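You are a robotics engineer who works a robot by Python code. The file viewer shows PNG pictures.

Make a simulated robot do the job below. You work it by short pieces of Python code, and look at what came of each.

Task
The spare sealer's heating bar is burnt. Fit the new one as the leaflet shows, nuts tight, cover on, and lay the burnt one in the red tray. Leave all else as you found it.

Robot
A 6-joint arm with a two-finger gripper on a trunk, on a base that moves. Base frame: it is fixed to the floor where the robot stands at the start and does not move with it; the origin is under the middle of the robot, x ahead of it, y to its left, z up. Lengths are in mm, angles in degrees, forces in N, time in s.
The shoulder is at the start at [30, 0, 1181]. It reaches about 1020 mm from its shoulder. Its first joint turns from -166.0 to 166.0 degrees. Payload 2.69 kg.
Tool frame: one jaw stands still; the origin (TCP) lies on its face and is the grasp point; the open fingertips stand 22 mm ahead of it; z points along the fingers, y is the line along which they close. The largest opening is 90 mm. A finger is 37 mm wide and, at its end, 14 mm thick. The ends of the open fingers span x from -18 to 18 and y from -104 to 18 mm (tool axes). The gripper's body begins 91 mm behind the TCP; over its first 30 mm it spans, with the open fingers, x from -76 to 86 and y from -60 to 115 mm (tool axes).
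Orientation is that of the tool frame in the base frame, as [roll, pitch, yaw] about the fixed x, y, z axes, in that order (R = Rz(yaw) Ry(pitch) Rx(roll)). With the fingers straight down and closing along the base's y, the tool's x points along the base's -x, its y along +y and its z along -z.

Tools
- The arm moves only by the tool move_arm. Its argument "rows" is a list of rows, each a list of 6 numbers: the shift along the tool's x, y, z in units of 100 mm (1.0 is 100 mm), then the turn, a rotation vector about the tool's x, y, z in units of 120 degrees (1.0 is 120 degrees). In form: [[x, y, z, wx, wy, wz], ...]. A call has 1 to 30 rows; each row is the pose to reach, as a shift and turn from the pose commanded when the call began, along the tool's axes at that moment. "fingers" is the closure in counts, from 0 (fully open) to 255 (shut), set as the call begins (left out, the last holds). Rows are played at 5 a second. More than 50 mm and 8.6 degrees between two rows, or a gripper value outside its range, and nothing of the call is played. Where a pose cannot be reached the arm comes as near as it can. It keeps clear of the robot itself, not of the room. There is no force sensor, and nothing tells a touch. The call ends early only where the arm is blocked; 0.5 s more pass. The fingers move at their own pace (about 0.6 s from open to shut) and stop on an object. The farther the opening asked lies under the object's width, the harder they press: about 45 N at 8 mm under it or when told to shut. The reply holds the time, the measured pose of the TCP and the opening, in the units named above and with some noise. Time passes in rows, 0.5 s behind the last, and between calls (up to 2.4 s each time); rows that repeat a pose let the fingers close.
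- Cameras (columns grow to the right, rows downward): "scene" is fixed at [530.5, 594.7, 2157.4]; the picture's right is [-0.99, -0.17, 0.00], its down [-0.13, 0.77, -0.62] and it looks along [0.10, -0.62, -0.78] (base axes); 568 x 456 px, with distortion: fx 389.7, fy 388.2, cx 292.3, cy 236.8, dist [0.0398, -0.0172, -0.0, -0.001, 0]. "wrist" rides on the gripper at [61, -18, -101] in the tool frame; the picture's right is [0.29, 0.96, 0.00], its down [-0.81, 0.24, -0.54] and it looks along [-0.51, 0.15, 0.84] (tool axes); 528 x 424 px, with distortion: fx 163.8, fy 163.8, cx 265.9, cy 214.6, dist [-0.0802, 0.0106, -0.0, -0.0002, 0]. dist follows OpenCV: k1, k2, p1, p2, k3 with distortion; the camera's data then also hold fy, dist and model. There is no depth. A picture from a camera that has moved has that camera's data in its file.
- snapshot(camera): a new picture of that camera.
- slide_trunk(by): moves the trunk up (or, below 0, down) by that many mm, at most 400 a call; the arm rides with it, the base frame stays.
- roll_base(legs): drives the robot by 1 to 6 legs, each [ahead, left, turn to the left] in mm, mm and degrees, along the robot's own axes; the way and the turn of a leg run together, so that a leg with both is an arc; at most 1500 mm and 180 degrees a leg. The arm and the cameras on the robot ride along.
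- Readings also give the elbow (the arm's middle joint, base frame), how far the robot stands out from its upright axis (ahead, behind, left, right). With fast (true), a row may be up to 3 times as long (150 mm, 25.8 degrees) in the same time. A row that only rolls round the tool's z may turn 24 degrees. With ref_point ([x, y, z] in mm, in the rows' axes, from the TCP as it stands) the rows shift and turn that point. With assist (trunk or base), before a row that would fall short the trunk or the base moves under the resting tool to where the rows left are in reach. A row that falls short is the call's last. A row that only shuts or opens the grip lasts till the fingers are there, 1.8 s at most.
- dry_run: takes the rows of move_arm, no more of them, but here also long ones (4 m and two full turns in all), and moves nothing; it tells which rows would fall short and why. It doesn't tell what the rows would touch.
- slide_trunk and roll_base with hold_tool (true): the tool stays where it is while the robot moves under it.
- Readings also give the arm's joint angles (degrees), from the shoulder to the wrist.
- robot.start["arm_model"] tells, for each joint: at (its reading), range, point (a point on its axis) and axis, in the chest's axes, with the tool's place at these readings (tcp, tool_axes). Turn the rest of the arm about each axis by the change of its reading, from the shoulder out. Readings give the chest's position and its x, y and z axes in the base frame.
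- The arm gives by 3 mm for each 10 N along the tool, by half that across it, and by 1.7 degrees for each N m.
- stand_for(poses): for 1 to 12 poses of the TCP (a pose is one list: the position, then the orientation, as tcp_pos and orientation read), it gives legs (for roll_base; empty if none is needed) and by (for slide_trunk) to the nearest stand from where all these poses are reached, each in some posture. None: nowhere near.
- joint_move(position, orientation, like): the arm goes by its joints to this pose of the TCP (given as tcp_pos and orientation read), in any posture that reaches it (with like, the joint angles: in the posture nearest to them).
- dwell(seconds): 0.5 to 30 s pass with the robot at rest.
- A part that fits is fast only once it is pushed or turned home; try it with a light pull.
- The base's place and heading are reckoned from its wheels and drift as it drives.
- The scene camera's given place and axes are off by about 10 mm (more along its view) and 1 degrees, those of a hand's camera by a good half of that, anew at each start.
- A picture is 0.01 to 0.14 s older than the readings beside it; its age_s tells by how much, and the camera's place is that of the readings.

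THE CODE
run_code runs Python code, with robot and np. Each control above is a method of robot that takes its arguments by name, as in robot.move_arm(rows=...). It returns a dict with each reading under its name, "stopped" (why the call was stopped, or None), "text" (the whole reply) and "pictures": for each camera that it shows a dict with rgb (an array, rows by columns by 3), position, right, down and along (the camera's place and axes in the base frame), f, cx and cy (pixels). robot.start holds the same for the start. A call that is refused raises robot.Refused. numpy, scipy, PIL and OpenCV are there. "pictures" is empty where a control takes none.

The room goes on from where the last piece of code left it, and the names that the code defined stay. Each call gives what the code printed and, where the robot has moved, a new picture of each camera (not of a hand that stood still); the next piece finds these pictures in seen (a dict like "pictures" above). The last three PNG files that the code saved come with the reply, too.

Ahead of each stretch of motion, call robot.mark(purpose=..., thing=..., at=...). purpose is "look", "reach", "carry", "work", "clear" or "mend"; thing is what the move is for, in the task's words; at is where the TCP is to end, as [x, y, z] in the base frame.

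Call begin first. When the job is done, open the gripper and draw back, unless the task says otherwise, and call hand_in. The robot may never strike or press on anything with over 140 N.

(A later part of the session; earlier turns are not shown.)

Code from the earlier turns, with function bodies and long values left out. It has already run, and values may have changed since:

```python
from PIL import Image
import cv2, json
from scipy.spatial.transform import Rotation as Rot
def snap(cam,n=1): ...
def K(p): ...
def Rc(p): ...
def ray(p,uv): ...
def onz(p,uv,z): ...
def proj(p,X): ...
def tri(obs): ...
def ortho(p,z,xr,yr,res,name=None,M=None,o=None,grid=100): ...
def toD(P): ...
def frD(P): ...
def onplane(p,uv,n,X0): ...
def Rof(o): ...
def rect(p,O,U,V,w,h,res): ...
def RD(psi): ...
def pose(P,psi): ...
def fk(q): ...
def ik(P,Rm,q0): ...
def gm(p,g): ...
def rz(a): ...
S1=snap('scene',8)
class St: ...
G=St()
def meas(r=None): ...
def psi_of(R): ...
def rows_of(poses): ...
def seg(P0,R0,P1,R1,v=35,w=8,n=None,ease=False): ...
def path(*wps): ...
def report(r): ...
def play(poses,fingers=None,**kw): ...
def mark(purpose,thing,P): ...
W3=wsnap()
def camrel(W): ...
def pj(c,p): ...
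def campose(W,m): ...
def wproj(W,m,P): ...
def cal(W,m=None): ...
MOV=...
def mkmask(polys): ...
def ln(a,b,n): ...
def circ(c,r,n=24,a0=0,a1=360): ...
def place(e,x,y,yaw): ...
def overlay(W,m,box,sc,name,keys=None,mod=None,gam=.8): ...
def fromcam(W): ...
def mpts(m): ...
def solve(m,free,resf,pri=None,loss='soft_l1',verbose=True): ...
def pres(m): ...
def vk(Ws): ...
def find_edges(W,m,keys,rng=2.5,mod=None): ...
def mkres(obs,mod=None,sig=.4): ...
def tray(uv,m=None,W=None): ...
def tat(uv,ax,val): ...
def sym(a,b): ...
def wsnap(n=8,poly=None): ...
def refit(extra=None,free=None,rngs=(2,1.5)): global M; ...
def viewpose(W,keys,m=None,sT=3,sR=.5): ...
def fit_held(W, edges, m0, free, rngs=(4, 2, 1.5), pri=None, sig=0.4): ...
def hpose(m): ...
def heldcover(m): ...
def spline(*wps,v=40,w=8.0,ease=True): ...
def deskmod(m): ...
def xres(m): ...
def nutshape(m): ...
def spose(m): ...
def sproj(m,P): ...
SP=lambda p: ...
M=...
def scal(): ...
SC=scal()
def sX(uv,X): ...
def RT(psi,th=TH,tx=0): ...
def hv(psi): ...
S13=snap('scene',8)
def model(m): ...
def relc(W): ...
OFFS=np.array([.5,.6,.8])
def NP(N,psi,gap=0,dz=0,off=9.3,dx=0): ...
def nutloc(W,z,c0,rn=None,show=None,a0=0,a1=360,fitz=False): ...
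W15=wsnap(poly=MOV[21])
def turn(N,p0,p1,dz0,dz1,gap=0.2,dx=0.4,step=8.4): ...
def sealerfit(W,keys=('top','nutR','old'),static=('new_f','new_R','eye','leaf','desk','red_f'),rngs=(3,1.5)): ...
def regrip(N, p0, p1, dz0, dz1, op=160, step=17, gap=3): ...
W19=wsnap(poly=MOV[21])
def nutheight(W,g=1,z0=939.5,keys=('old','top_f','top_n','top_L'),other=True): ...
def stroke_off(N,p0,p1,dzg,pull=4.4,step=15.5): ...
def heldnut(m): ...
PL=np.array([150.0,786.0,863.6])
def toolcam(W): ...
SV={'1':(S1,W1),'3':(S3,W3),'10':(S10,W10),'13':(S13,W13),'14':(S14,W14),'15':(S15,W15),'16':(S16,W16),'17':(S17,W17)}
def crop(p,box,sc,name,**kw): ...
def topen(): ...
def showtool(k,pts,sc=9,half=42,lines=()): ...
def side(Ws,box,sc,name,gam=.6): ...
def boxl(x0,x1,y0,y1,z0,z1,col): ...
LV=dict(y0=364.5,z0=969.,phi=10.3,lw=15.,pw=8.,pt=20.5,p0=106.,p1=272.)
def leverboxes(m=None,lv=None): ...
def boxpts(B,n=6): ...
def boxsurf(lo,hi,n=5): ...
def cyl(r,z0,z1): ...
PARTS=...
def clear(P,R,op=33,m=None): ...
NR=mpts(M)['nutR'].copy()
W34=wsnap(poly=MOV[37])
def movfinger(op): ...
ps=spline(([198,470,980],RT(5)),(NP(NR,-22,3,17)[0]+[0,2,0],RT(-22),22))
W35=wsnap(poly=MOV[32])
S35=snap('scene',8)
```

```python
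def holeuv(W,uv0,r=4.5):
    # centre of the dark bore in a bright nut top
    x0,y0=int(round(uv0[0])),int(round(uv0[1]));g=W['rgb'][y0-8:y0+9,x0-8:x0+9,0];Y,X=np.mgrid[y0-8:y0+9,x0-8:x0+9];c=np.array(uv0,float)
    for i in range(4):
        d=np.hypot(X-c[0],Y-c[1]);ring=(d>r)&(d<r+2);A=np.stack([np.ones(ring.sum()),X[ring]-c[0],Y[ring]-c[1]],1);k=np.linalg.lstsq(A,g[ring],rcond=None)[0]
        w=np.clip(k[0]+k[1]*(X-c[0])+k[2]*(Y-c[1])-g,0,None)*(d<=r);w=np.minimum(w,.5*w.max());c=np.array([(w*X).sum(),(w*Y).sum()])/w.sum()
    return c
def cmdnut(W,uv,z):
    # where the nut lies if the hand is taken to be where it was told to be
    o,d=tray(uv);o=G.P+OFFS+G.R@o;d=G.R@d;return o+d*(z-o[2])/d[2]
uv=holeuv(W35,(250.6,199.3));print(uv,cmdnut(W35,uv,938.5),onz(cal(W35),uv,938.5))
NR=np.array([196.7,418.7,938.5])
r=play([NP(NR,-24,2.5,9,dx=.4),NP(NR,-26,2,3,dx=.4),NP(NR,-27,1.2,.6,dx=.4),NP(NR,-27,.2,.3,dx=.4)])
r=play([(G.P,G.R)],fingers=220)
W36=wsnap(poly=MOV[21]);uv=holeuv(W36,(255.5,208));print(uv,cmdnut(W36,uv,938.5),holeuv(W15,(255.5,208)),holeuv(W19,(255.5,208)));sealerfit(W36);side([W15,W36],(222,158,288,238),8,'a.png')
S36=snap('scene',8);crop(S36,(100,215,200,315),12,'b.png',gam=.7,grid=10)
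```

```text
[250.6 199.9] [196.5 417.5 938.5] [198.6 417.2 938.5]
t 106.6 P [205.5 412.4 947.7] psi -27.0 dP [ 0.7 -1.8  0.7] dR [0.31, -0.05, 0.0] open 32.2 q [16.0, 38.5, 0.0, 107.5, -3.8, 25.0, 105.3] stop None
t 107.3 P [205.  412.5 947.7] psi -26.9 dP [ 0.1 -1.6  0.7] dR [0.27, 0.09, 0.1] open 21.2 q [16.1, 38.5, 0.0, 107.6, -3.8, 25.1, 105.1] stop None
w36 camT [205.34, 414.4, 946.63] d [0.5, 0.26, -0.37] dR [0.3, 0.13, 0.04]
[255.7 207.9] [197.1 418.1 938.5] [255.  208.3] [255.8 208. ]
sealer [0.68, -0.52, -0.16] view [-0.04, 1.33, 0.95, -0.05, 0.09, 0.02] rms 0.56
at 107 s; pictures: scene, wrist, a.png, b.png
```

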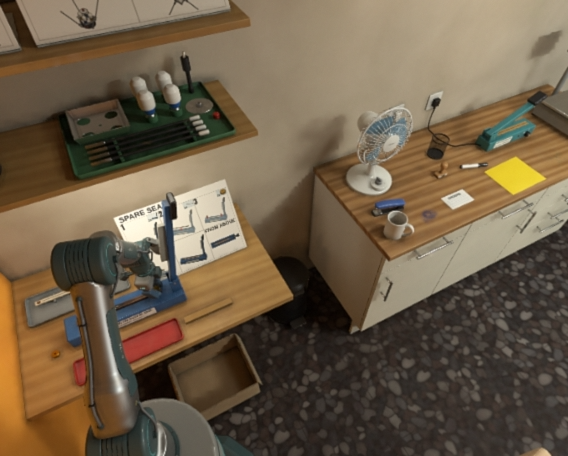

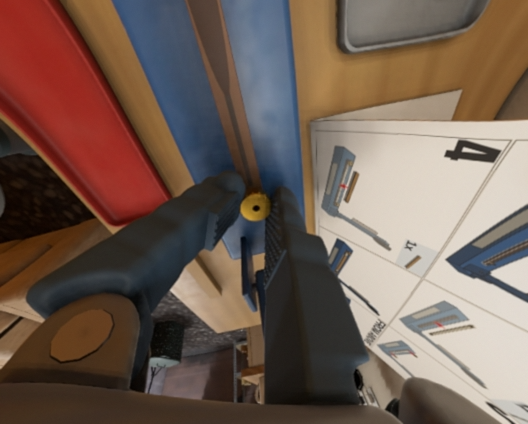

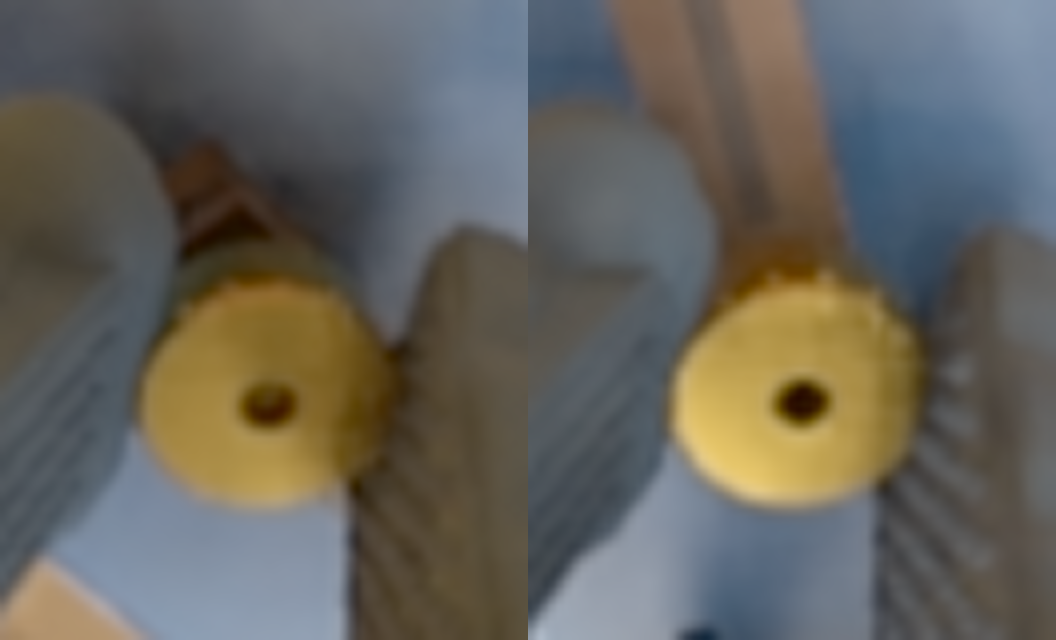

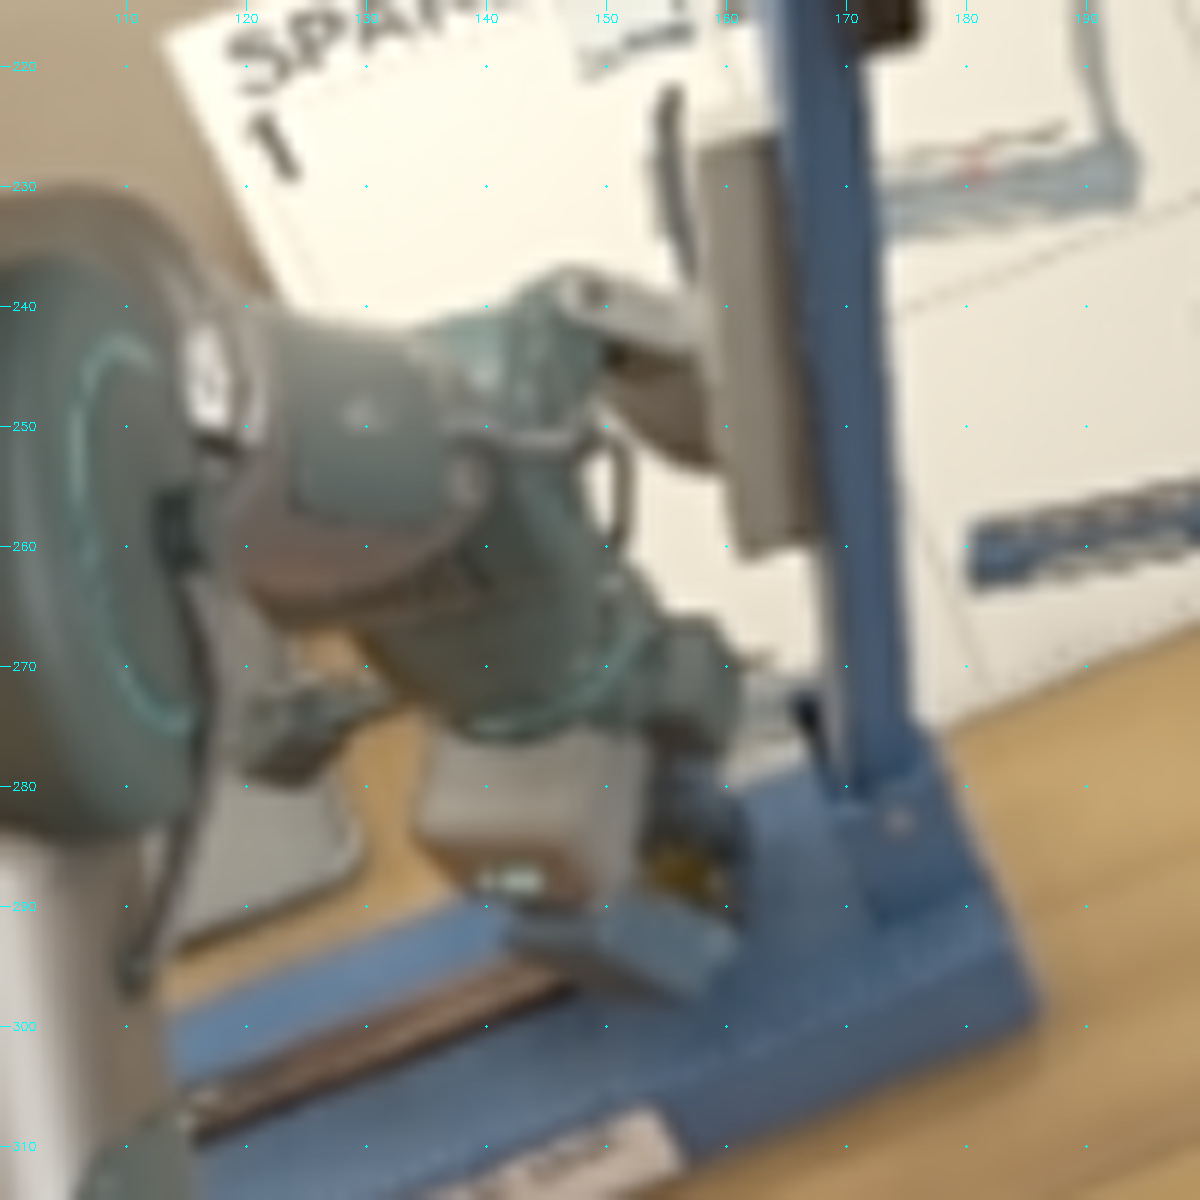

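```python
mark('work',"right nut (unscrew)",NP(NR,47)[0])
r=play(turn(NR,-27,47,.3,.5));TURNR=74
W37=wsnap(poly=MOV[21]);uv=holeuv(W37,(255.5,208));print(uv,clear(*NP(NR,47)));sealerfit(W37,keys=('top','old'))
S37=snap('scene',8);SV['37']=(S37,W37);crop(S37,(110,215,200,315),12,'b.png',gam=.7,grid=10)
crop(W37,(0,100,400,424),3,'a.png',pts=wproj(W37,M,boxpts(leverboxes(),8)),gam=.7)
```

```text
t 109.5 P [202.9 423.4 948.2] psi 47.1 dP [ 0.6 -1.9  1. ] dR [0.06, 0.21, 0.1] open 21.2 q [19.1, 39.9, 0.0, 104.6, 15.3, 32.6, 12.0] stop None
w37 camT [202.66, 424.62, 947.3] d [0.28, -0.7, 0.1] dR [-0.03, 0.18, 0.19]
[255.8 208.2] {'body': 9.2, 'block': 16.6, 'flange': 10.6, 'wrist': 0.1, 'fixed': 41.1, 'handle': 44.5, 'cam': 56.1, 'mov': 0.9}
sealer [-2.09, -2.73, 0.02] view [-1.58, 0.91, -0.06, 0.14, -0.35, -0.13] rms 1.1
at 109 s; pictures: scene, wrist, b.png, a.png
```

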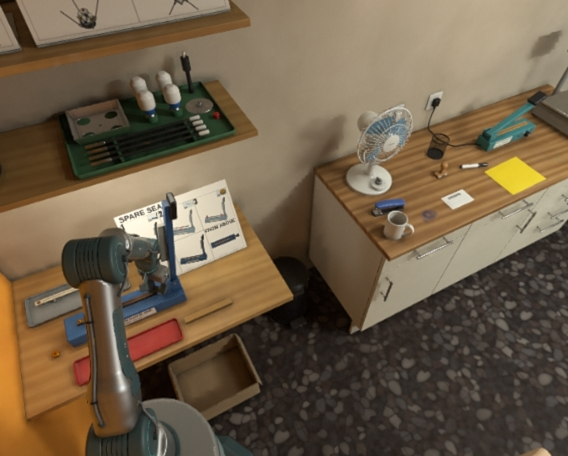

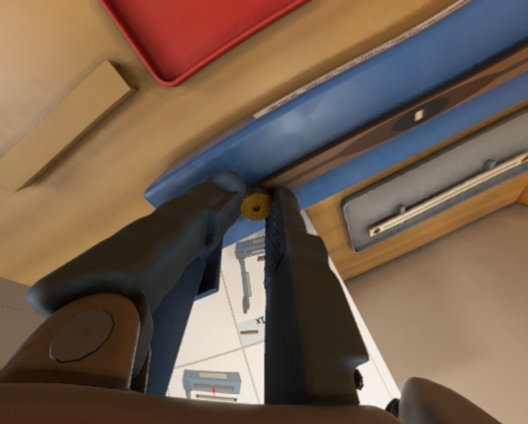

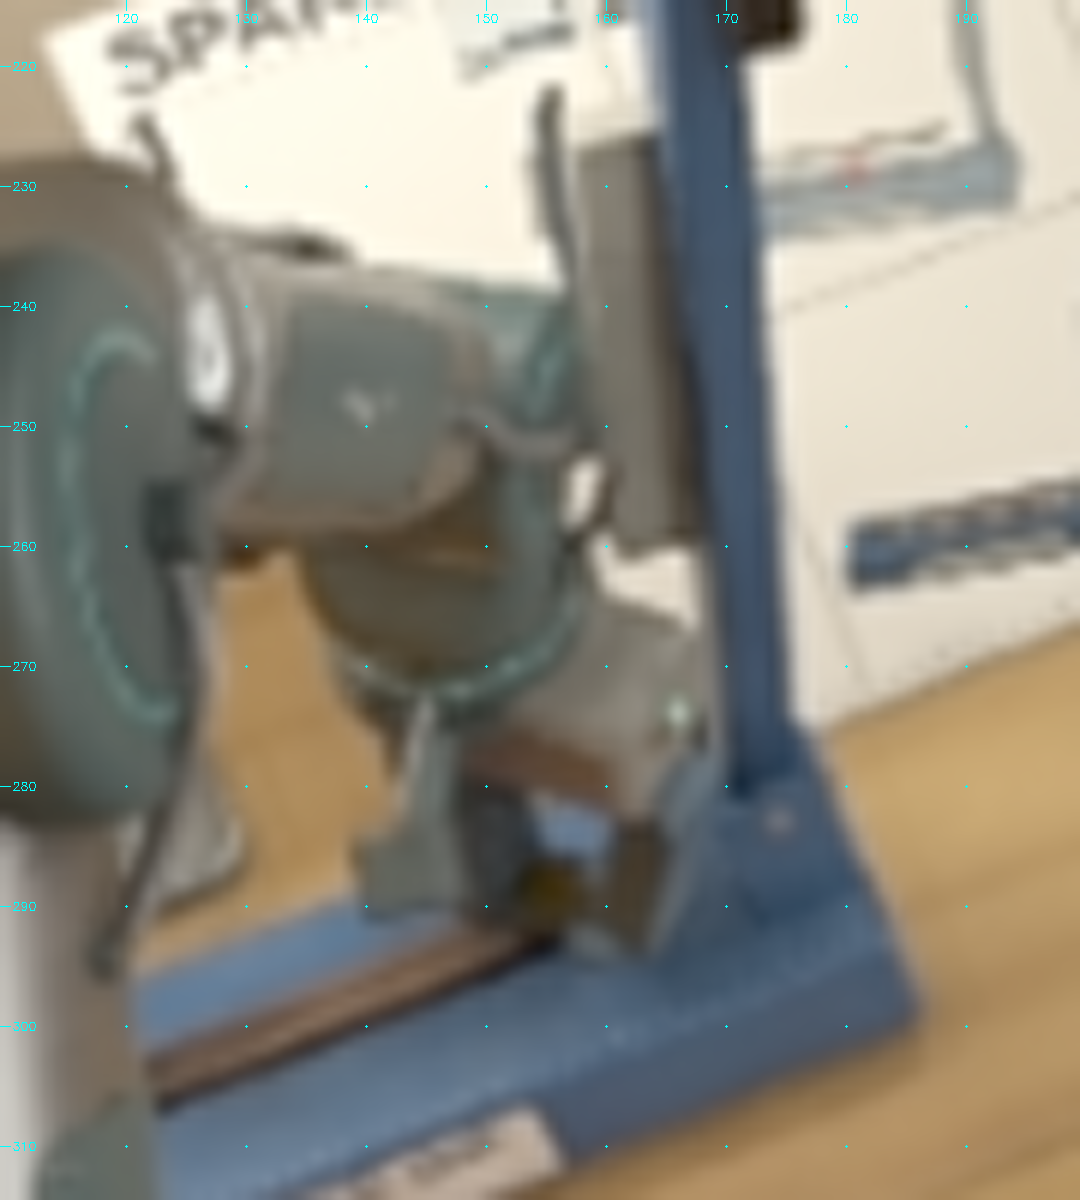

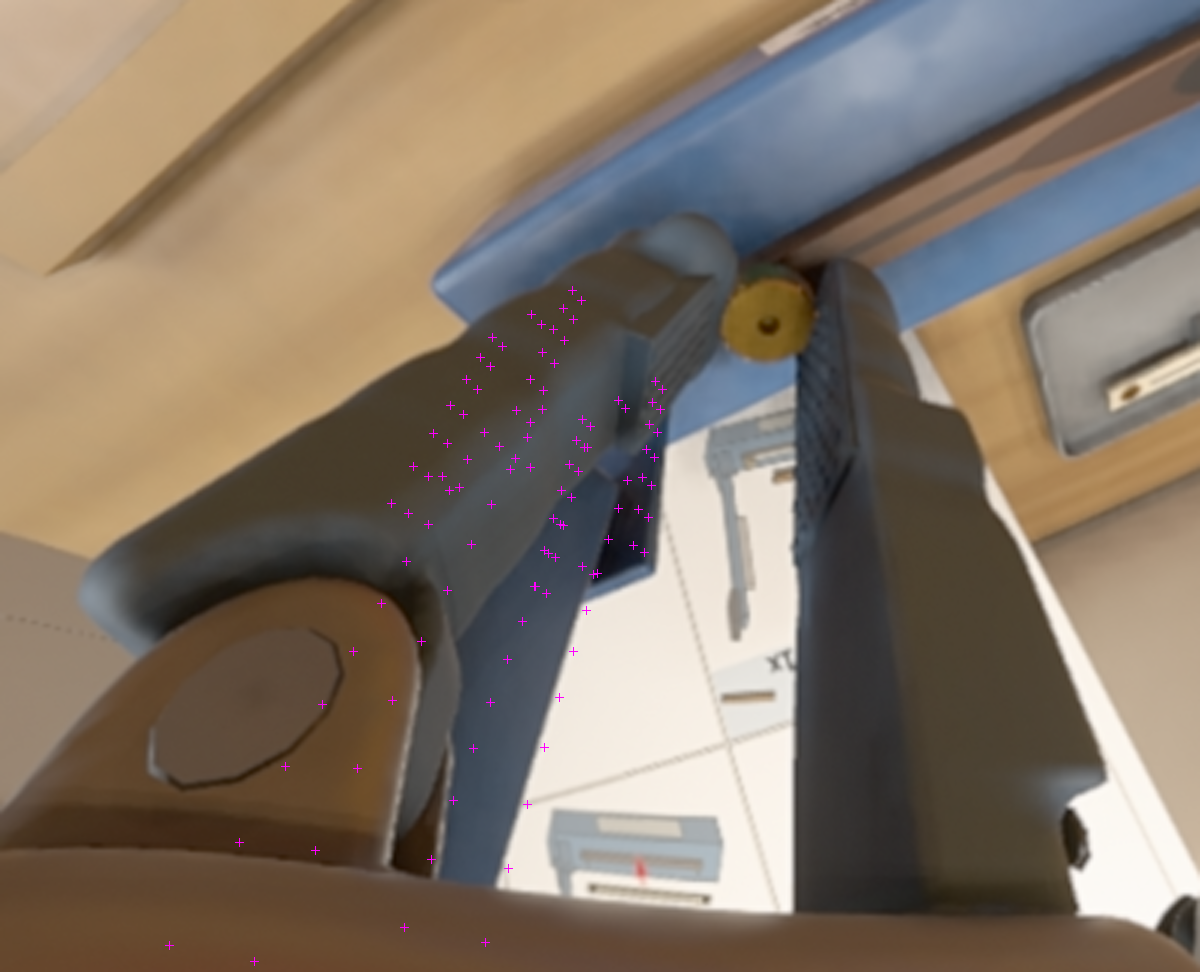

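```python
def shift(A,B,box):
    x0,y0,x1,y1=box;a=A['rgb'][y0:y1,x0:x1].astype(np.float32);b=B['rgb'][y0:y1,x0:x1].astype(np.float32)
    a=cv2.cvtColor(a,7);b=cv2.cvtColor(b,7);w=np.eye(2,3,dtype=np.float32)
    cc,w=cv2.findTransformECC(a,b,w,cv2.MOTION_TRANSLATION,(3,100,1e-6),None,1);return np.round(w[:,2].astype(float),2).tolist(),round(cc,3)
LEV=(158,186,180,222);BASE=(168,284,192,306)
for S in (S13,S35,S36,S37): print(shift(S1,S,LEV),shift(S1,S,BASE))
for psi in (40,44,47): print(psi,clear(*NP(NR,psi,2,2),op=29),clear(*NP(NR,psi,0,5),op=22))
```

```text
([0.0, 0.0], 1.0) ([0.02, 0.02], 1.0)
([-0.02, 0.01], 1.0) ([-0.24, 0.25], 0.919)
([-0.02, 0.01], 1.0) ([-0.26, 0.23], 0.915)
([-0.03, 0.01], 1.0) ([-0.26, 0.31], 0.882)
40 {'body': 14.1, 'block': 13.7, 'flange': 13.1, 'wrist': 2.1, 'fixed': 40.6, 'handle': 43.5, 'cam': 61.1, 'mov': 6.8} {'body': 14.4, 'block': 10.3, 'flange': 12.0, 'wrist': 1.4, 'fixed': 39.7, 'handle': 42.3, 'cam': 61.0, 'mov': 7.1}
44 {'body': 11.4, 'block': 14.7, 'flange': 12.6, 'wrist': 1.8, 'fixed': 41.8, 'handle': 45.3, 'cam': 58.4, 'mov': 3.5} {'body': 11.4, 'block': 11.3, 'flange': 11.4, 'wrist': 1.0, 'fixed': 40.8, 'handle': 44.1, 'cam': 58.3, 'mov': 5.0}
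47 {'body': 9.2, 'block': 15.6, 'flange': 12.3, 'wrist': 0.0, 'fixed': 42.7, 'handle': 46.7, 'cam': 56.3, 'mov': 1.9} {'body': 9.3, 'block': 12.0, 'flange': 11.1, 'wrist': 0.8, 'fixed': 41.6, 'handle': 45.4, 'cam': 56.2, 'mov': 3.9}
at 109 s; pictures: none, as the robot has not moved
```

```python
import io,contextlib
def quiet(f,*a,**k):
    with contextlib.redirect_stdout(io.StringIO()): return f(*a,**k)
EASE=np.array([.14,.37,.63,.86,1.])
def swing(N,p0,p1,dz0,dz1,op=173,gap=2):
    # open, then swing round the nut without it
    ps=[(G.P,G.R),NP(N,p0+np.sign(p1-p0)*2,gap,dz0+1,dx=.4)]+[NP(N,p0+(p1-p0)*t,gap,dz1+1,dx=.4) for t in(.18,.45,.72,.93)]+[NP(N,p1,.2,dz1,dx=.4)]
    return quiet(play,ps,fingers=op,fast=True)
def stroke(N,p0,p1,dz0,dz1,fingers=220):
    ps=[(G.P,G.R)]+[NP(N,p0+(p1-p0)*t,.2,dz0+(dz1-dz0)*t**2,dx=.4) for t in EASE]
    return quiet(play,ps,fingers=fingers,fast=True)
def check(tag,n=3):
    W=quiet(wsnap,n,poly=MOV[21]);S=snap('scene',2);uv=holeuv(W,(255.6,208))
    print(tag,'t',G.last['time_s'],'open',G.last['opening'],'hole',uv,'dz cam %.1f read %.1f'%(W['T'][2]-G.P[2],W['Tr'][2]-G.P[2]),'lever',shift(S1,S,LEV)[0],G.last['stopped'])
    ok=19.5<G.last['opening']<23.5 and np.hypot(*(uv-(255.6,208)))<2.2 and np.hypot(*shift(S1,S,LEV)[0])<.5 and not G.last['stopped']
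    return W,ok
PA,PB=-28,46;dzc=.4;pcur=47;LOGR=[]
for i in range(4):
    rise=TURNR/360*.8;dzg=.3+rise*.4
    swing(NR,pcur,PA,dzc,dzg);stroke(NR,PA,PB,dzg,dzg+.2);dzc=dzg+.2;pcur=PB;TURNR+=PB-PA
    W,ok=check(TURNR);LOGR.append((TURNR,W))
    if not ok: break
for t,W in [(74,W37)]+LOGR: nutheight(W,g=-1,other=False)
side([W37,LOGR[-1][1]],(222,158,288,238),8,'a.png')
```

```text
148 t 113.7 open 22.1 hole [254.8 208.6] dz cam 0.9 read 0.8 lever [-0.02, 0.01] None
222 t 117.5 open 21.8 hole [254.8 208.8] dz cam 0.0 read 0.4 lever [-0.03, 0.01] None
296 t 121.6 open 21.2 hole [255.4 210. ] dz cam -0.8 read 0.7 lever [-0.02, 0.01] None
370 t 125.8 open 22.4 hole [254.7 209. ] dz cam 1.0 read 1.4 lever [-0.03, 0.01] None
w37 psi 47 nut z 939.09 hand z 946.10 in tool [1.14, -9.86, 5.49] view [0.82, 0.96, -1.2, 0.01, -0.48, -0.35] 100 0.99
w38 psi 46 nut z 938.80 hand z 946.38 in tool [0.33, -10.69, 5.9] view [0.68, 0.03, -1.76, -0.25, -0.65, -0.31] 105 0.95
w39 psi 46 nut z 938.94 hand z 945.84 in tool [0.61, -10.57, 5.28] view [0.25, 0.96, -1.51, -0.11, -0.64, -0.32] 103 1.01
w40 psi 46 nut z 939.09 hand z 945.80 in tool [0.24, -10.09, 5.18] view [0.14, -0.47, -0.81, -0.22, -0.68, -0.1] 106 0.99
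w41 psi 46 nut z 940.19 hand z 946.61 in tool [0.69, -10.16, 4.88] view [-0.04, 0.55, -1.81, -0.2, -0.58, -0.17] 101 0.89
at 126 s; pictures: scene, wrist, a.png
```

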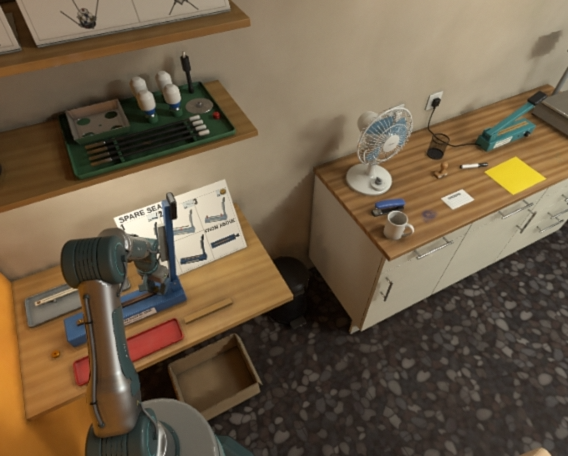

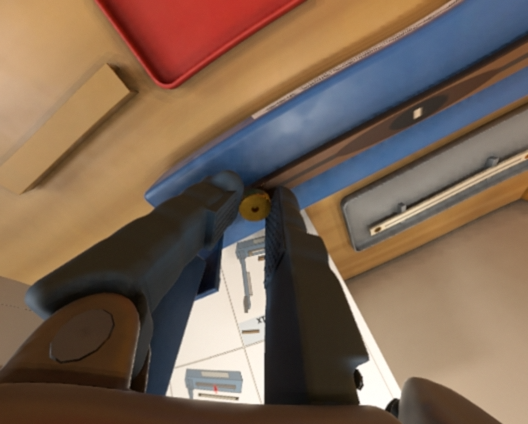

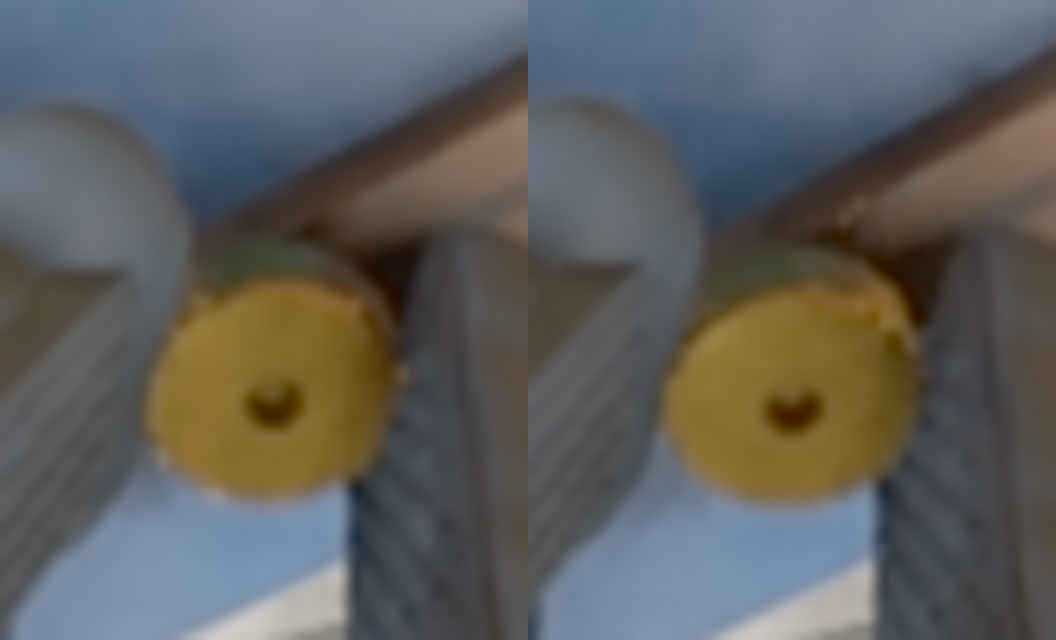

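```python
while TURNR<1180:
    rise=TURNR/360*.8;dzg=.3+rise*.55
    swing(NR,pcur,PA,dzc,dzg);stroke(NR,PA,PB,dzg,dzg+.2);dzc=dzg+.2;pcur=PB;TURNR+=PB-PA
    W,ok=check(TURNR);LOGR.append((TURNR,W))
    if not ok: break
for t,W in LOGR[4:]: print(t,end=' ');nutheight(W,g=-1,z0=939+t/450,other=False)
side([W37,LOGR[-1][1]],(222,158,288,238),8,'a.png')
```

```text
444 t 129.9 open 21.1 hole [255.7 208.5] dz cam 1.3 read 0.4 lever [-0.03, 0.01] None
518 t 134.1 open 22.4 hole [254.8 208.4] dz cam 1.0 read 0.4 lever [-0.02, 0.01] None
592 t 138.5 open 21.5 hole [255.8 208.2] dz cam 1.4 read 0.8 lever [-0.03, 0.01] None
666 t 143.0 open 22.4 hole [254.7 209.3] dz cam 0.2 read 0.1 lever [-0.02, 0.01] None
740 t 147.4 open 21.2 hole [255.9 208. ] dz cam 1.3 read -0.4 lever [-0.03, 0.01] None
814 t 151.7 open 22.2 hole [254.8 208.7] dz cam 0.5 read 0.6 lever [-0.02, 0.01] None
888 t 156.2 open 21.3 hole [255.4 209.6] dz cam 0.1 read 0.2 lever [-0.03, 0.01] None
962 t 160.2 open 22.4 hole [254.8 209.2] dz cam 1.0 read 0.4 lever [-0.02, 0.01] None
1036 t 164.8 open 22.4 hole [254.7 209.2] dz cam 0.6 read 1.3 lever [-0.03, 0.01] None
1110 t 168.8 open 21.3 hole [255.5 209.5] dz cam -0.4 read 0.7 lever [-0.03, 0.01] None
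1184 t 172.9 open 22.5 hole [254.9 208.4] dz cam 1.8 read 1.5 lever [-0.02, 0.01] None
444 w42 psi 46 nut z 939.48 hand z 946.91 in tool [0.86, -10.15, 5.89] view [-0.46, 0.93, -2.05, -0.25, -0.63, -0.15] 106 1.01
518 w43 psi 46 nut z 940.29 hand z 947.06 in tool [0.96, -10.23, 5.2] view [0.36, -0.27, -1.65, -0.18, -0.65, -0.21] 103 0.98
592 w44 psi 46 nut z 939.66 hand z 946.93 in tool [1.2, -10.22, 5.71] view [-0.58, 0.16, -2.33, -0.14, -0.62, -0.21] 103 1.0
666 w45 psi 46 nut z 939.87 hand z 946.35 in tool [0.45, -10.67, 4.84] view [0.92, 0.48, -1.79, -0.26, -0.68, -0.11] 103 1.0
740 w46 psi 46 nut z 940.37 hand z 946.85 in tool [1.66, -9.78, 4.98] view [1.04, 0.87, -2.46, -0.12, -0.6, -0.19] 104 0.96
814 w47 psi 46 nut z 940.45 hand z 946.95 in tool [0.75, -10.51, 4.89] view [1.3, 0.27, -1.66, -0.07, -0.62, -0.16] 100 0.91
888 w48 psi 46 nut z 940.25 hand z 946.85 in tool [0.16, -10.08, 5.07] view [0.88, 0.34, -1.4, -0.16, -0.69, -0.23] 106 0.96
962 w49 psi 46 nut z 941.40 hand z 946.52 in tool [2.94, -8.25, 3.87] view [-0.67, -2.29, -2.75, -0.05, -0.59, -0.14] 89 1.15
1036 w50 psi 46 nut z 940.87 hand z 947.23 in tool [0.44, -10.42, 4.78] view [0.47, 0.79, -1.7, -0.17, -0.64, -0.32] 104 0.93
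1110 w51 psi 46 nut z 941.12 hand z 946.83 in tool [0.65, -9.85, 4.22] view [0.75, 0.77, -1.28, -0.06, -0.62, -0.29] 101 0.98
1184 w52 psi 46 nut z 941.53 hand z 947.72 in tool [1.04, -10.34, 4.59] view [0.95, -0.42, -2.66, -0.18, -0.58, -0.22] 105 0.97
at 173 s; pictures: scene, wrist, a.png
```

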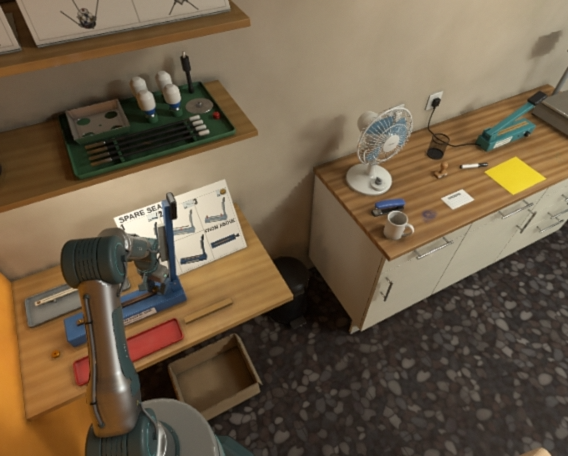

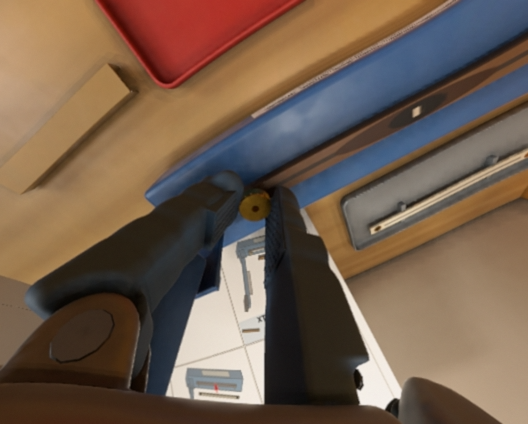

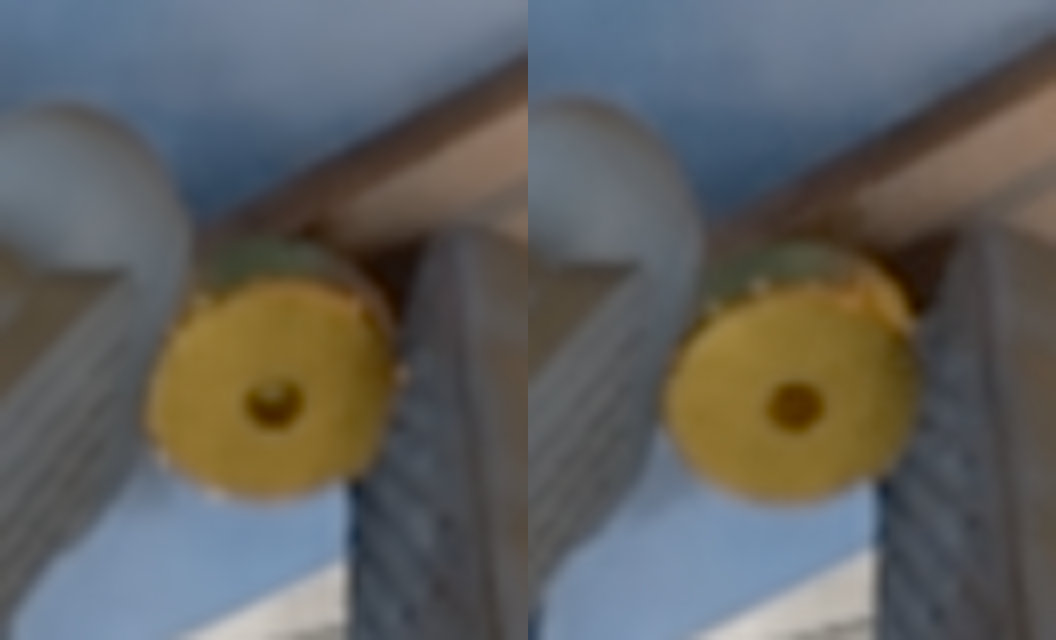

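```python
while TURNR<1660:
    rise=TURNR/360*.8;dzg=.3+rise*.55;pull=3.2 if TURNR+74>1320 else .2
    swing(NR,pcur,PA,dzg+.2,dzg);stroke(NR,PA,PB,dzg,dzg+pull);dzc=dzg+pull;pcur=PB;TURNR+=PB-PA
    W,ok=check(TURNR,5);LOGR.append((TURNR,W));m=nutheight(W,g=-1,z0=939+TURNR/450+pull/3,other=False)
    hz=W['T'][2]+m[W['key']+'tz']
    if not ok or (pull>1 and (hz>949.3 or m['uz']>943.2)): break
side([LOGR[-2][1],LOGR[-1][1]],(222,158,288,238),8,'a.png')
```

```text
1258 t 177.3 open 21.0 hole [255.5 209.2] dz cam 0.1 read 0.8 lever [-0.03, 0.01] None
w53 psi 46 nut z 941.36 hand z 947.31 in tool [0.67, -10.02, 4.43] view [1.25, -0.22, -1.41, -0.05, -0.53, -0.09] 97 0.97
1332 t 182.2 open 22.5 hole [254.5 210. ] dz cam -2.1 read -2.6 lever [-0.03, 0.01] None
w54 psi 46 nut z 940.91 hand z 947.24 in tool [-0.27, -10.94, 4.65] view [-0.56, 0.41, -2.4, -0.16, -0.58, -0.19] 105 1.05
at 182 s; pictures: scene, wrist, a.png
```

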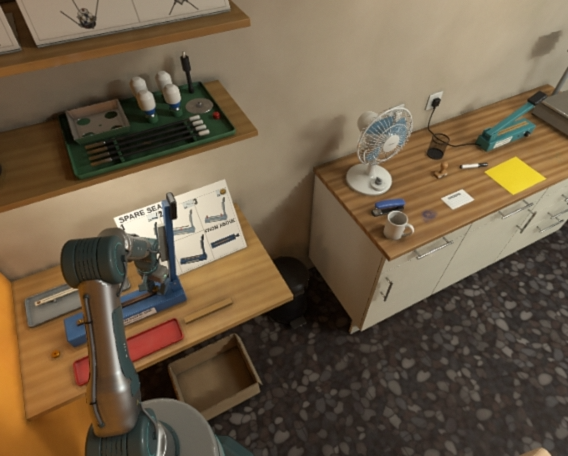

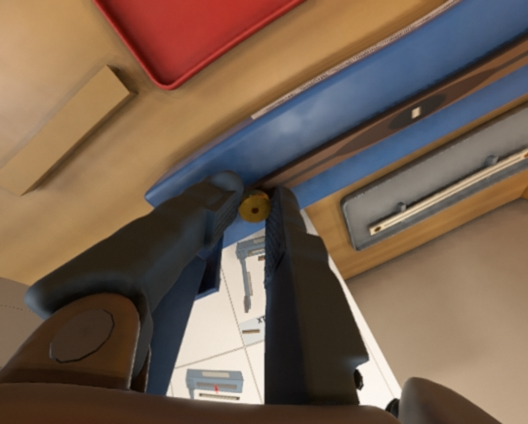

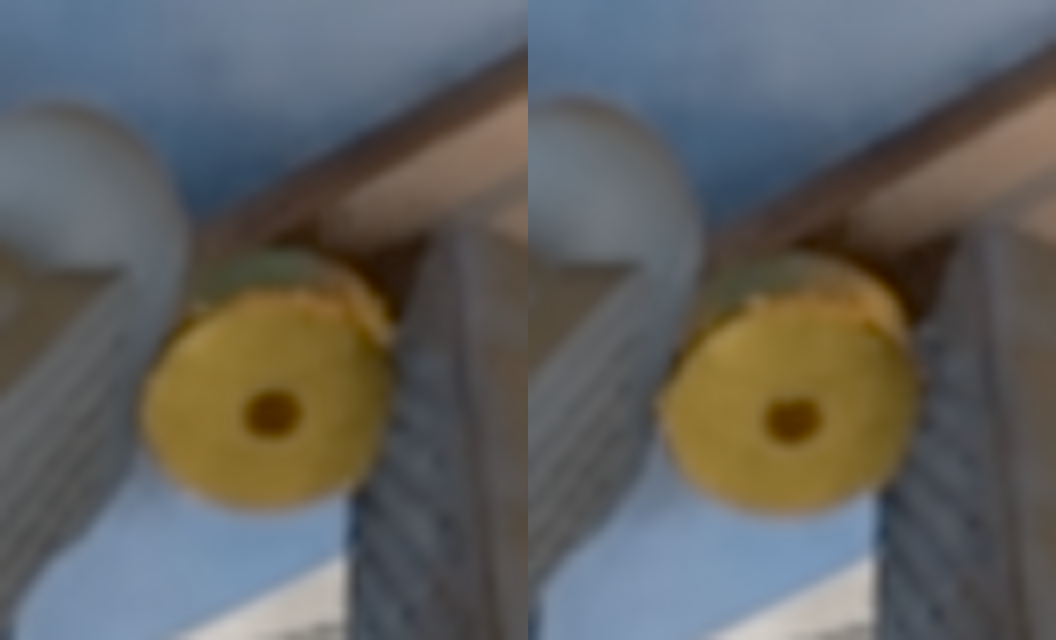

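```python
while TURNR<1660:
    rise=TURNR/360*.8;dzg=.3+rise*.55;pull=3.4
    swing(NR,pcur,PA,dzg+.2,dzg);stroke(NR,PA,PB,dzg,dzg+pull);dzc=dzg+pull;pcur=PB;TURNR+=PB-PA
    W,ok=check(TURNR,5);LOGR.append((TURNR,W));m=nutheight(W,g=-1,z0=939+TURNR/450+pull/3,other=False)
    hz=W['T'][2]+m[W['key']+'tz']
    if not 19.5<G.last['opening']<23.5 or hz>949.5 or (W['T'][2]+W['Tr'][2])/2-G.P[2]>-.6: break
side([LOGR[-2][1],LOGR[-1][1]],(222,158,288,238),8,'a.png')
```

```text
1406 t 186.3 open 20.9 hole [255.7 208.8] dz cam -2.3 read -2.9 lever [-0.03, 0.01] None
w55 psi 46 nut z 941.67 hand z 947.83 in tool [0.84, -9.96, 4.6] view [-0.41, -0.3, -1.86, -0.14, -0.59, -0.29] 105 1.0
1480 t 190.4 open 22.6 hole [254.8 209.2] dz cam -2.5 read -2.6 lever [-0.03, 0.01] None
w56 psi 46 nut z 941.73 hand z 947.71 in tool [0.79, -10.28, 4.37] view [-0.21, 0.68, -1.93, -0.12, -0.54, -0.17] 103 0.92
1554 t 194.8 open 21.4 hole [255.4 208.8] dz cam 0.1 read -0.4 lever [-0.02, 0.01] None
w57 psi 46 nut z 945.36 hand z 950.24 in tool [2.33, -8.34, 3.57] view [0.01, -0.93, -2.05, -0.02, -0.64, -0.1] 95 1.07
at 195 s; pictures: scene, wrist, a.png
```

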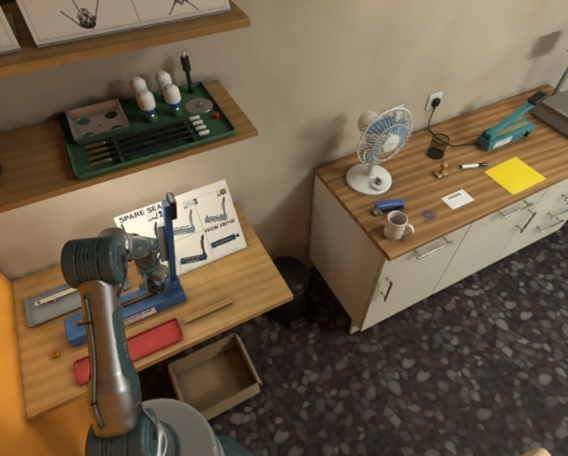

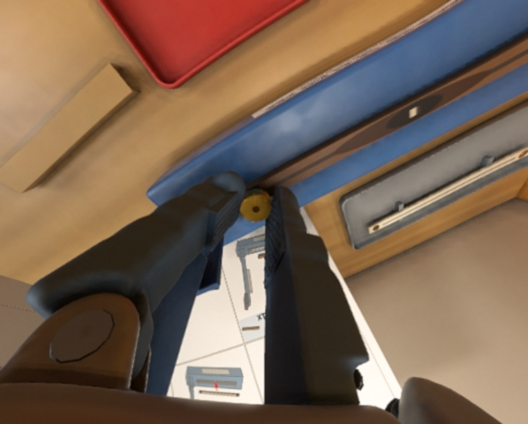

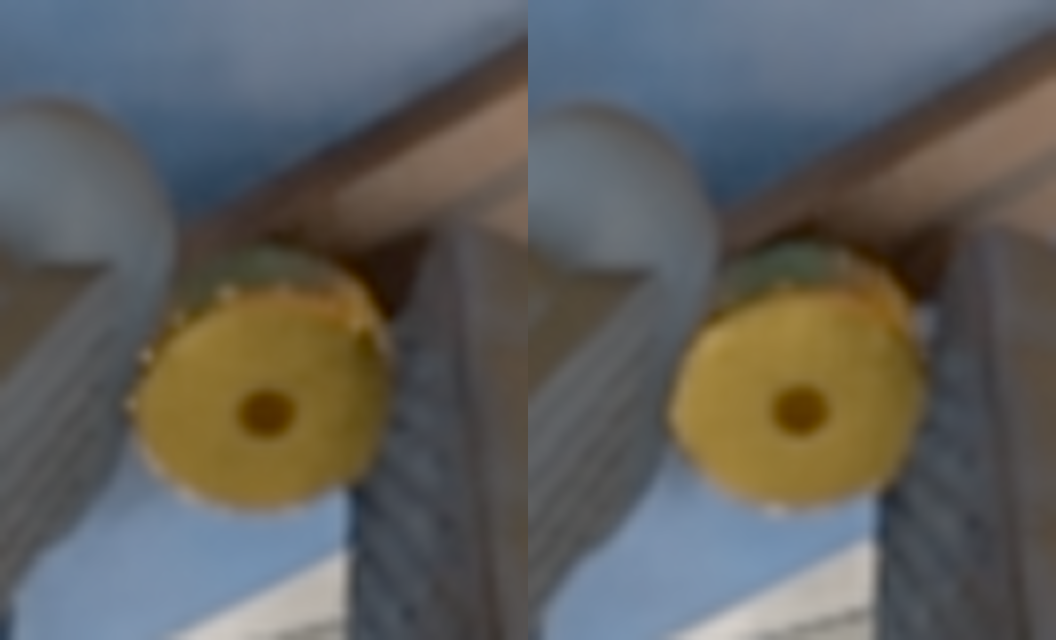

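```python
PR=np.array([122.5,515,863.6])
mark('carry',"right nut (to the desk)",NP(PR,90)[0])
ps=[NP(NR,44,.2,10,dx=.4),NP(NR,41,.2,17,dx=.4)]
P0,R0_=G.P,G.R;G.P,G.R=ps[-1]
ps+=spline(([190,462,972],RT(48),25),([135,515,962],RT(80),30),(NP(PR,90,.2,62,dx=.4)[0],RT(90),25),(NP(PR,90,.2,14,dx=.4)[0],RT(90),20));G.P,G.R=P0,R0_
ps+=[NP(PR,90,.2,6,dx=.4),NP(PR,90,.2,1.5,dx=.4),NP(PR,90,.2,-1,dx=.4)]
print(len(ps),[min(clear(*p,op=22).values()) for p in ps[:8]]);print([np.round(p[0]).tolist() for p in ps])
r=play(ps)
W58=wsnap(poly=MOV[21]);side([W,W58],(222,158,288,238),8,'a.png')
```

```text
15 [2.3, 1.9, 23.5, 43.0, 53.3, 63.5, 73.1, 81.1]
[[203.0, 425.0, 957.0], [203.0, 425.0, 964.0], [196.0, 448.0, 970.0], [187.0, 466.0, 972.0], [176.0, 481.0, 971.0], [162.0, 494.0, 969.0], [148.0, 506.0, 966.0], [135.0, 515.0, 962.0], [124.0, 523.0, 944.0], [122.0, 524.0, 923.0], [122.0, 524.0, 904.0], [122.0, 524.0, 886.0], [122.0, 524.0, 878.0], [122.0, 524.0, 873.0], [122.0, 524.0, 871.0]]
t 198.0 P [121.8 522.5 873.1] psi 90.1 dP [ 0.2 -1.4  2.3] dR [-0.1, -0.0, 0.1] open 21.4 q [10.8, 42.9, 0.0, 118.0, 23.6, 22.1, -32.2] stop None
w58 camT [123.14, 525.66, 873.69] d [1.54, 1.76, 2.89] dR [-0.19, -0.01, 0.16]
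at 198 s; pictures: scene, wrist, a.png
```

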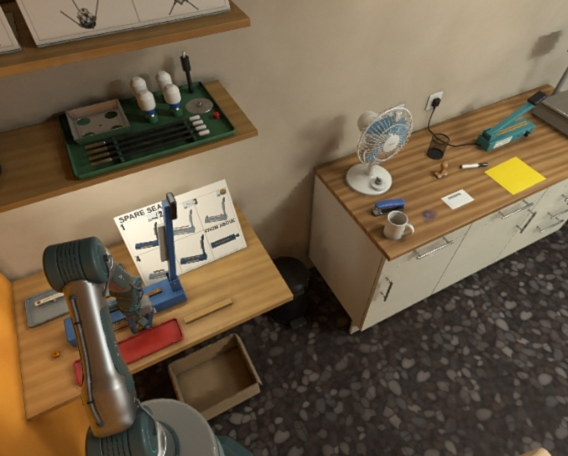

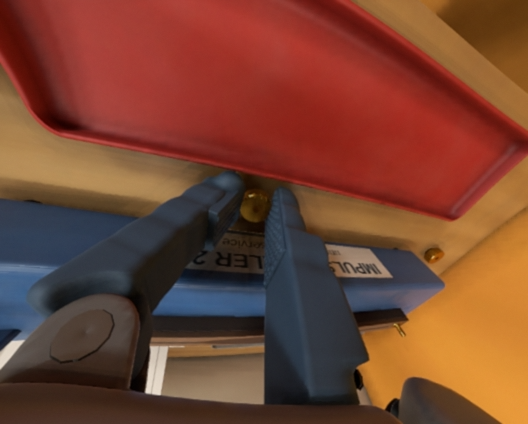

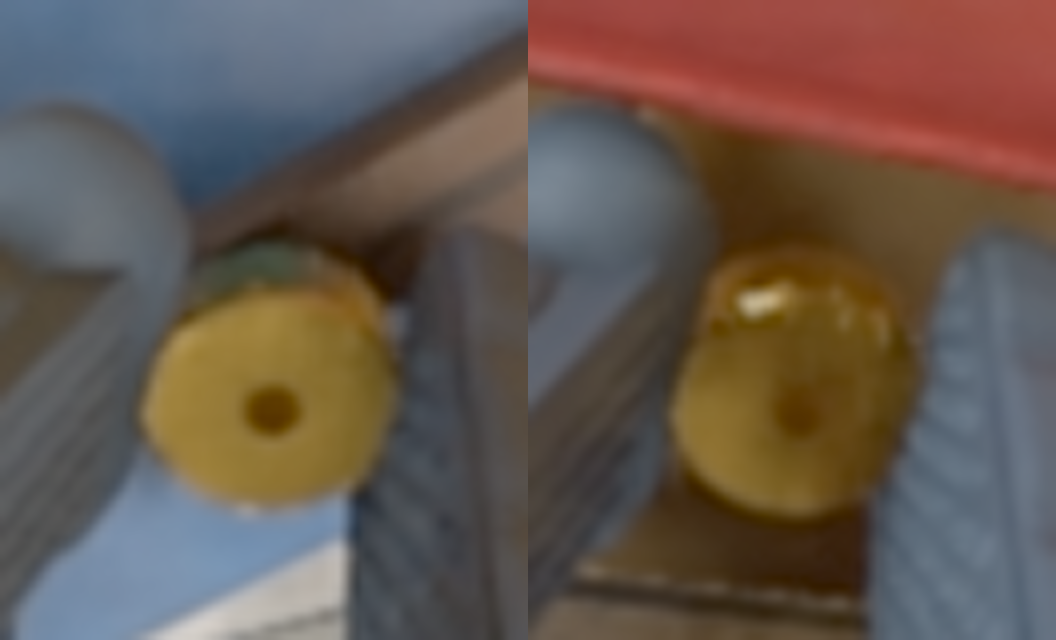

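```python
mark('clear',"right nut",NP(PR,90,2,40)[0])
r=play([NP(PR,90,.2,.5,dx=.4),NP(PR,90,1,1.2,dx=.4),NP(PR,90,2,2,dx=.4)],fingers=160)
W59=wsnap(12,poly=MOV[32]);uv=holeuv(W59,(254,207));print(uv,cmdnut(W59,uv,863.6),onz(cal(W59),uv,863.6))
crop(W59,(140,170,450,400),5,'a.png',gam=.6,grid=10,pts=np.vstack([wproj(W59,M,model(M)[k][0]) for k in('old_n','old_f','top_n')]))
Image.fromarray(np.clip(255*(W59['rgb'][220:300,170:410][::-1,::-1]/255)**.6,0,255).astype(np.uint8)).resize((1440,480),Image.LANCZOS).save('b.png')
crop(W59,(350,290,430,350),16,'c.png',gam=.55,grid=10)
```

```text
t 198.8 P [122.1 524.7 872.2] psi 90.0 dP [ 0.5 -1.  -1.6] dR [-0.1, -0.0, -0.0] open 33.2 q [10.6, 42.8, 0.0, 118.1, 23.8, 22.1, -32.1] stop None
w59 camT [122.87, 525.36, 873.67] d [1.27, -0.34, -0.13] dR [-0.25, -0.02, 0.07]
[252.8 207.3] [123.8 515.6 863.6] [124.1 514.4 863.6]
at 199 s; pictures: scene, wrist, a.png, b.png, c.png
```

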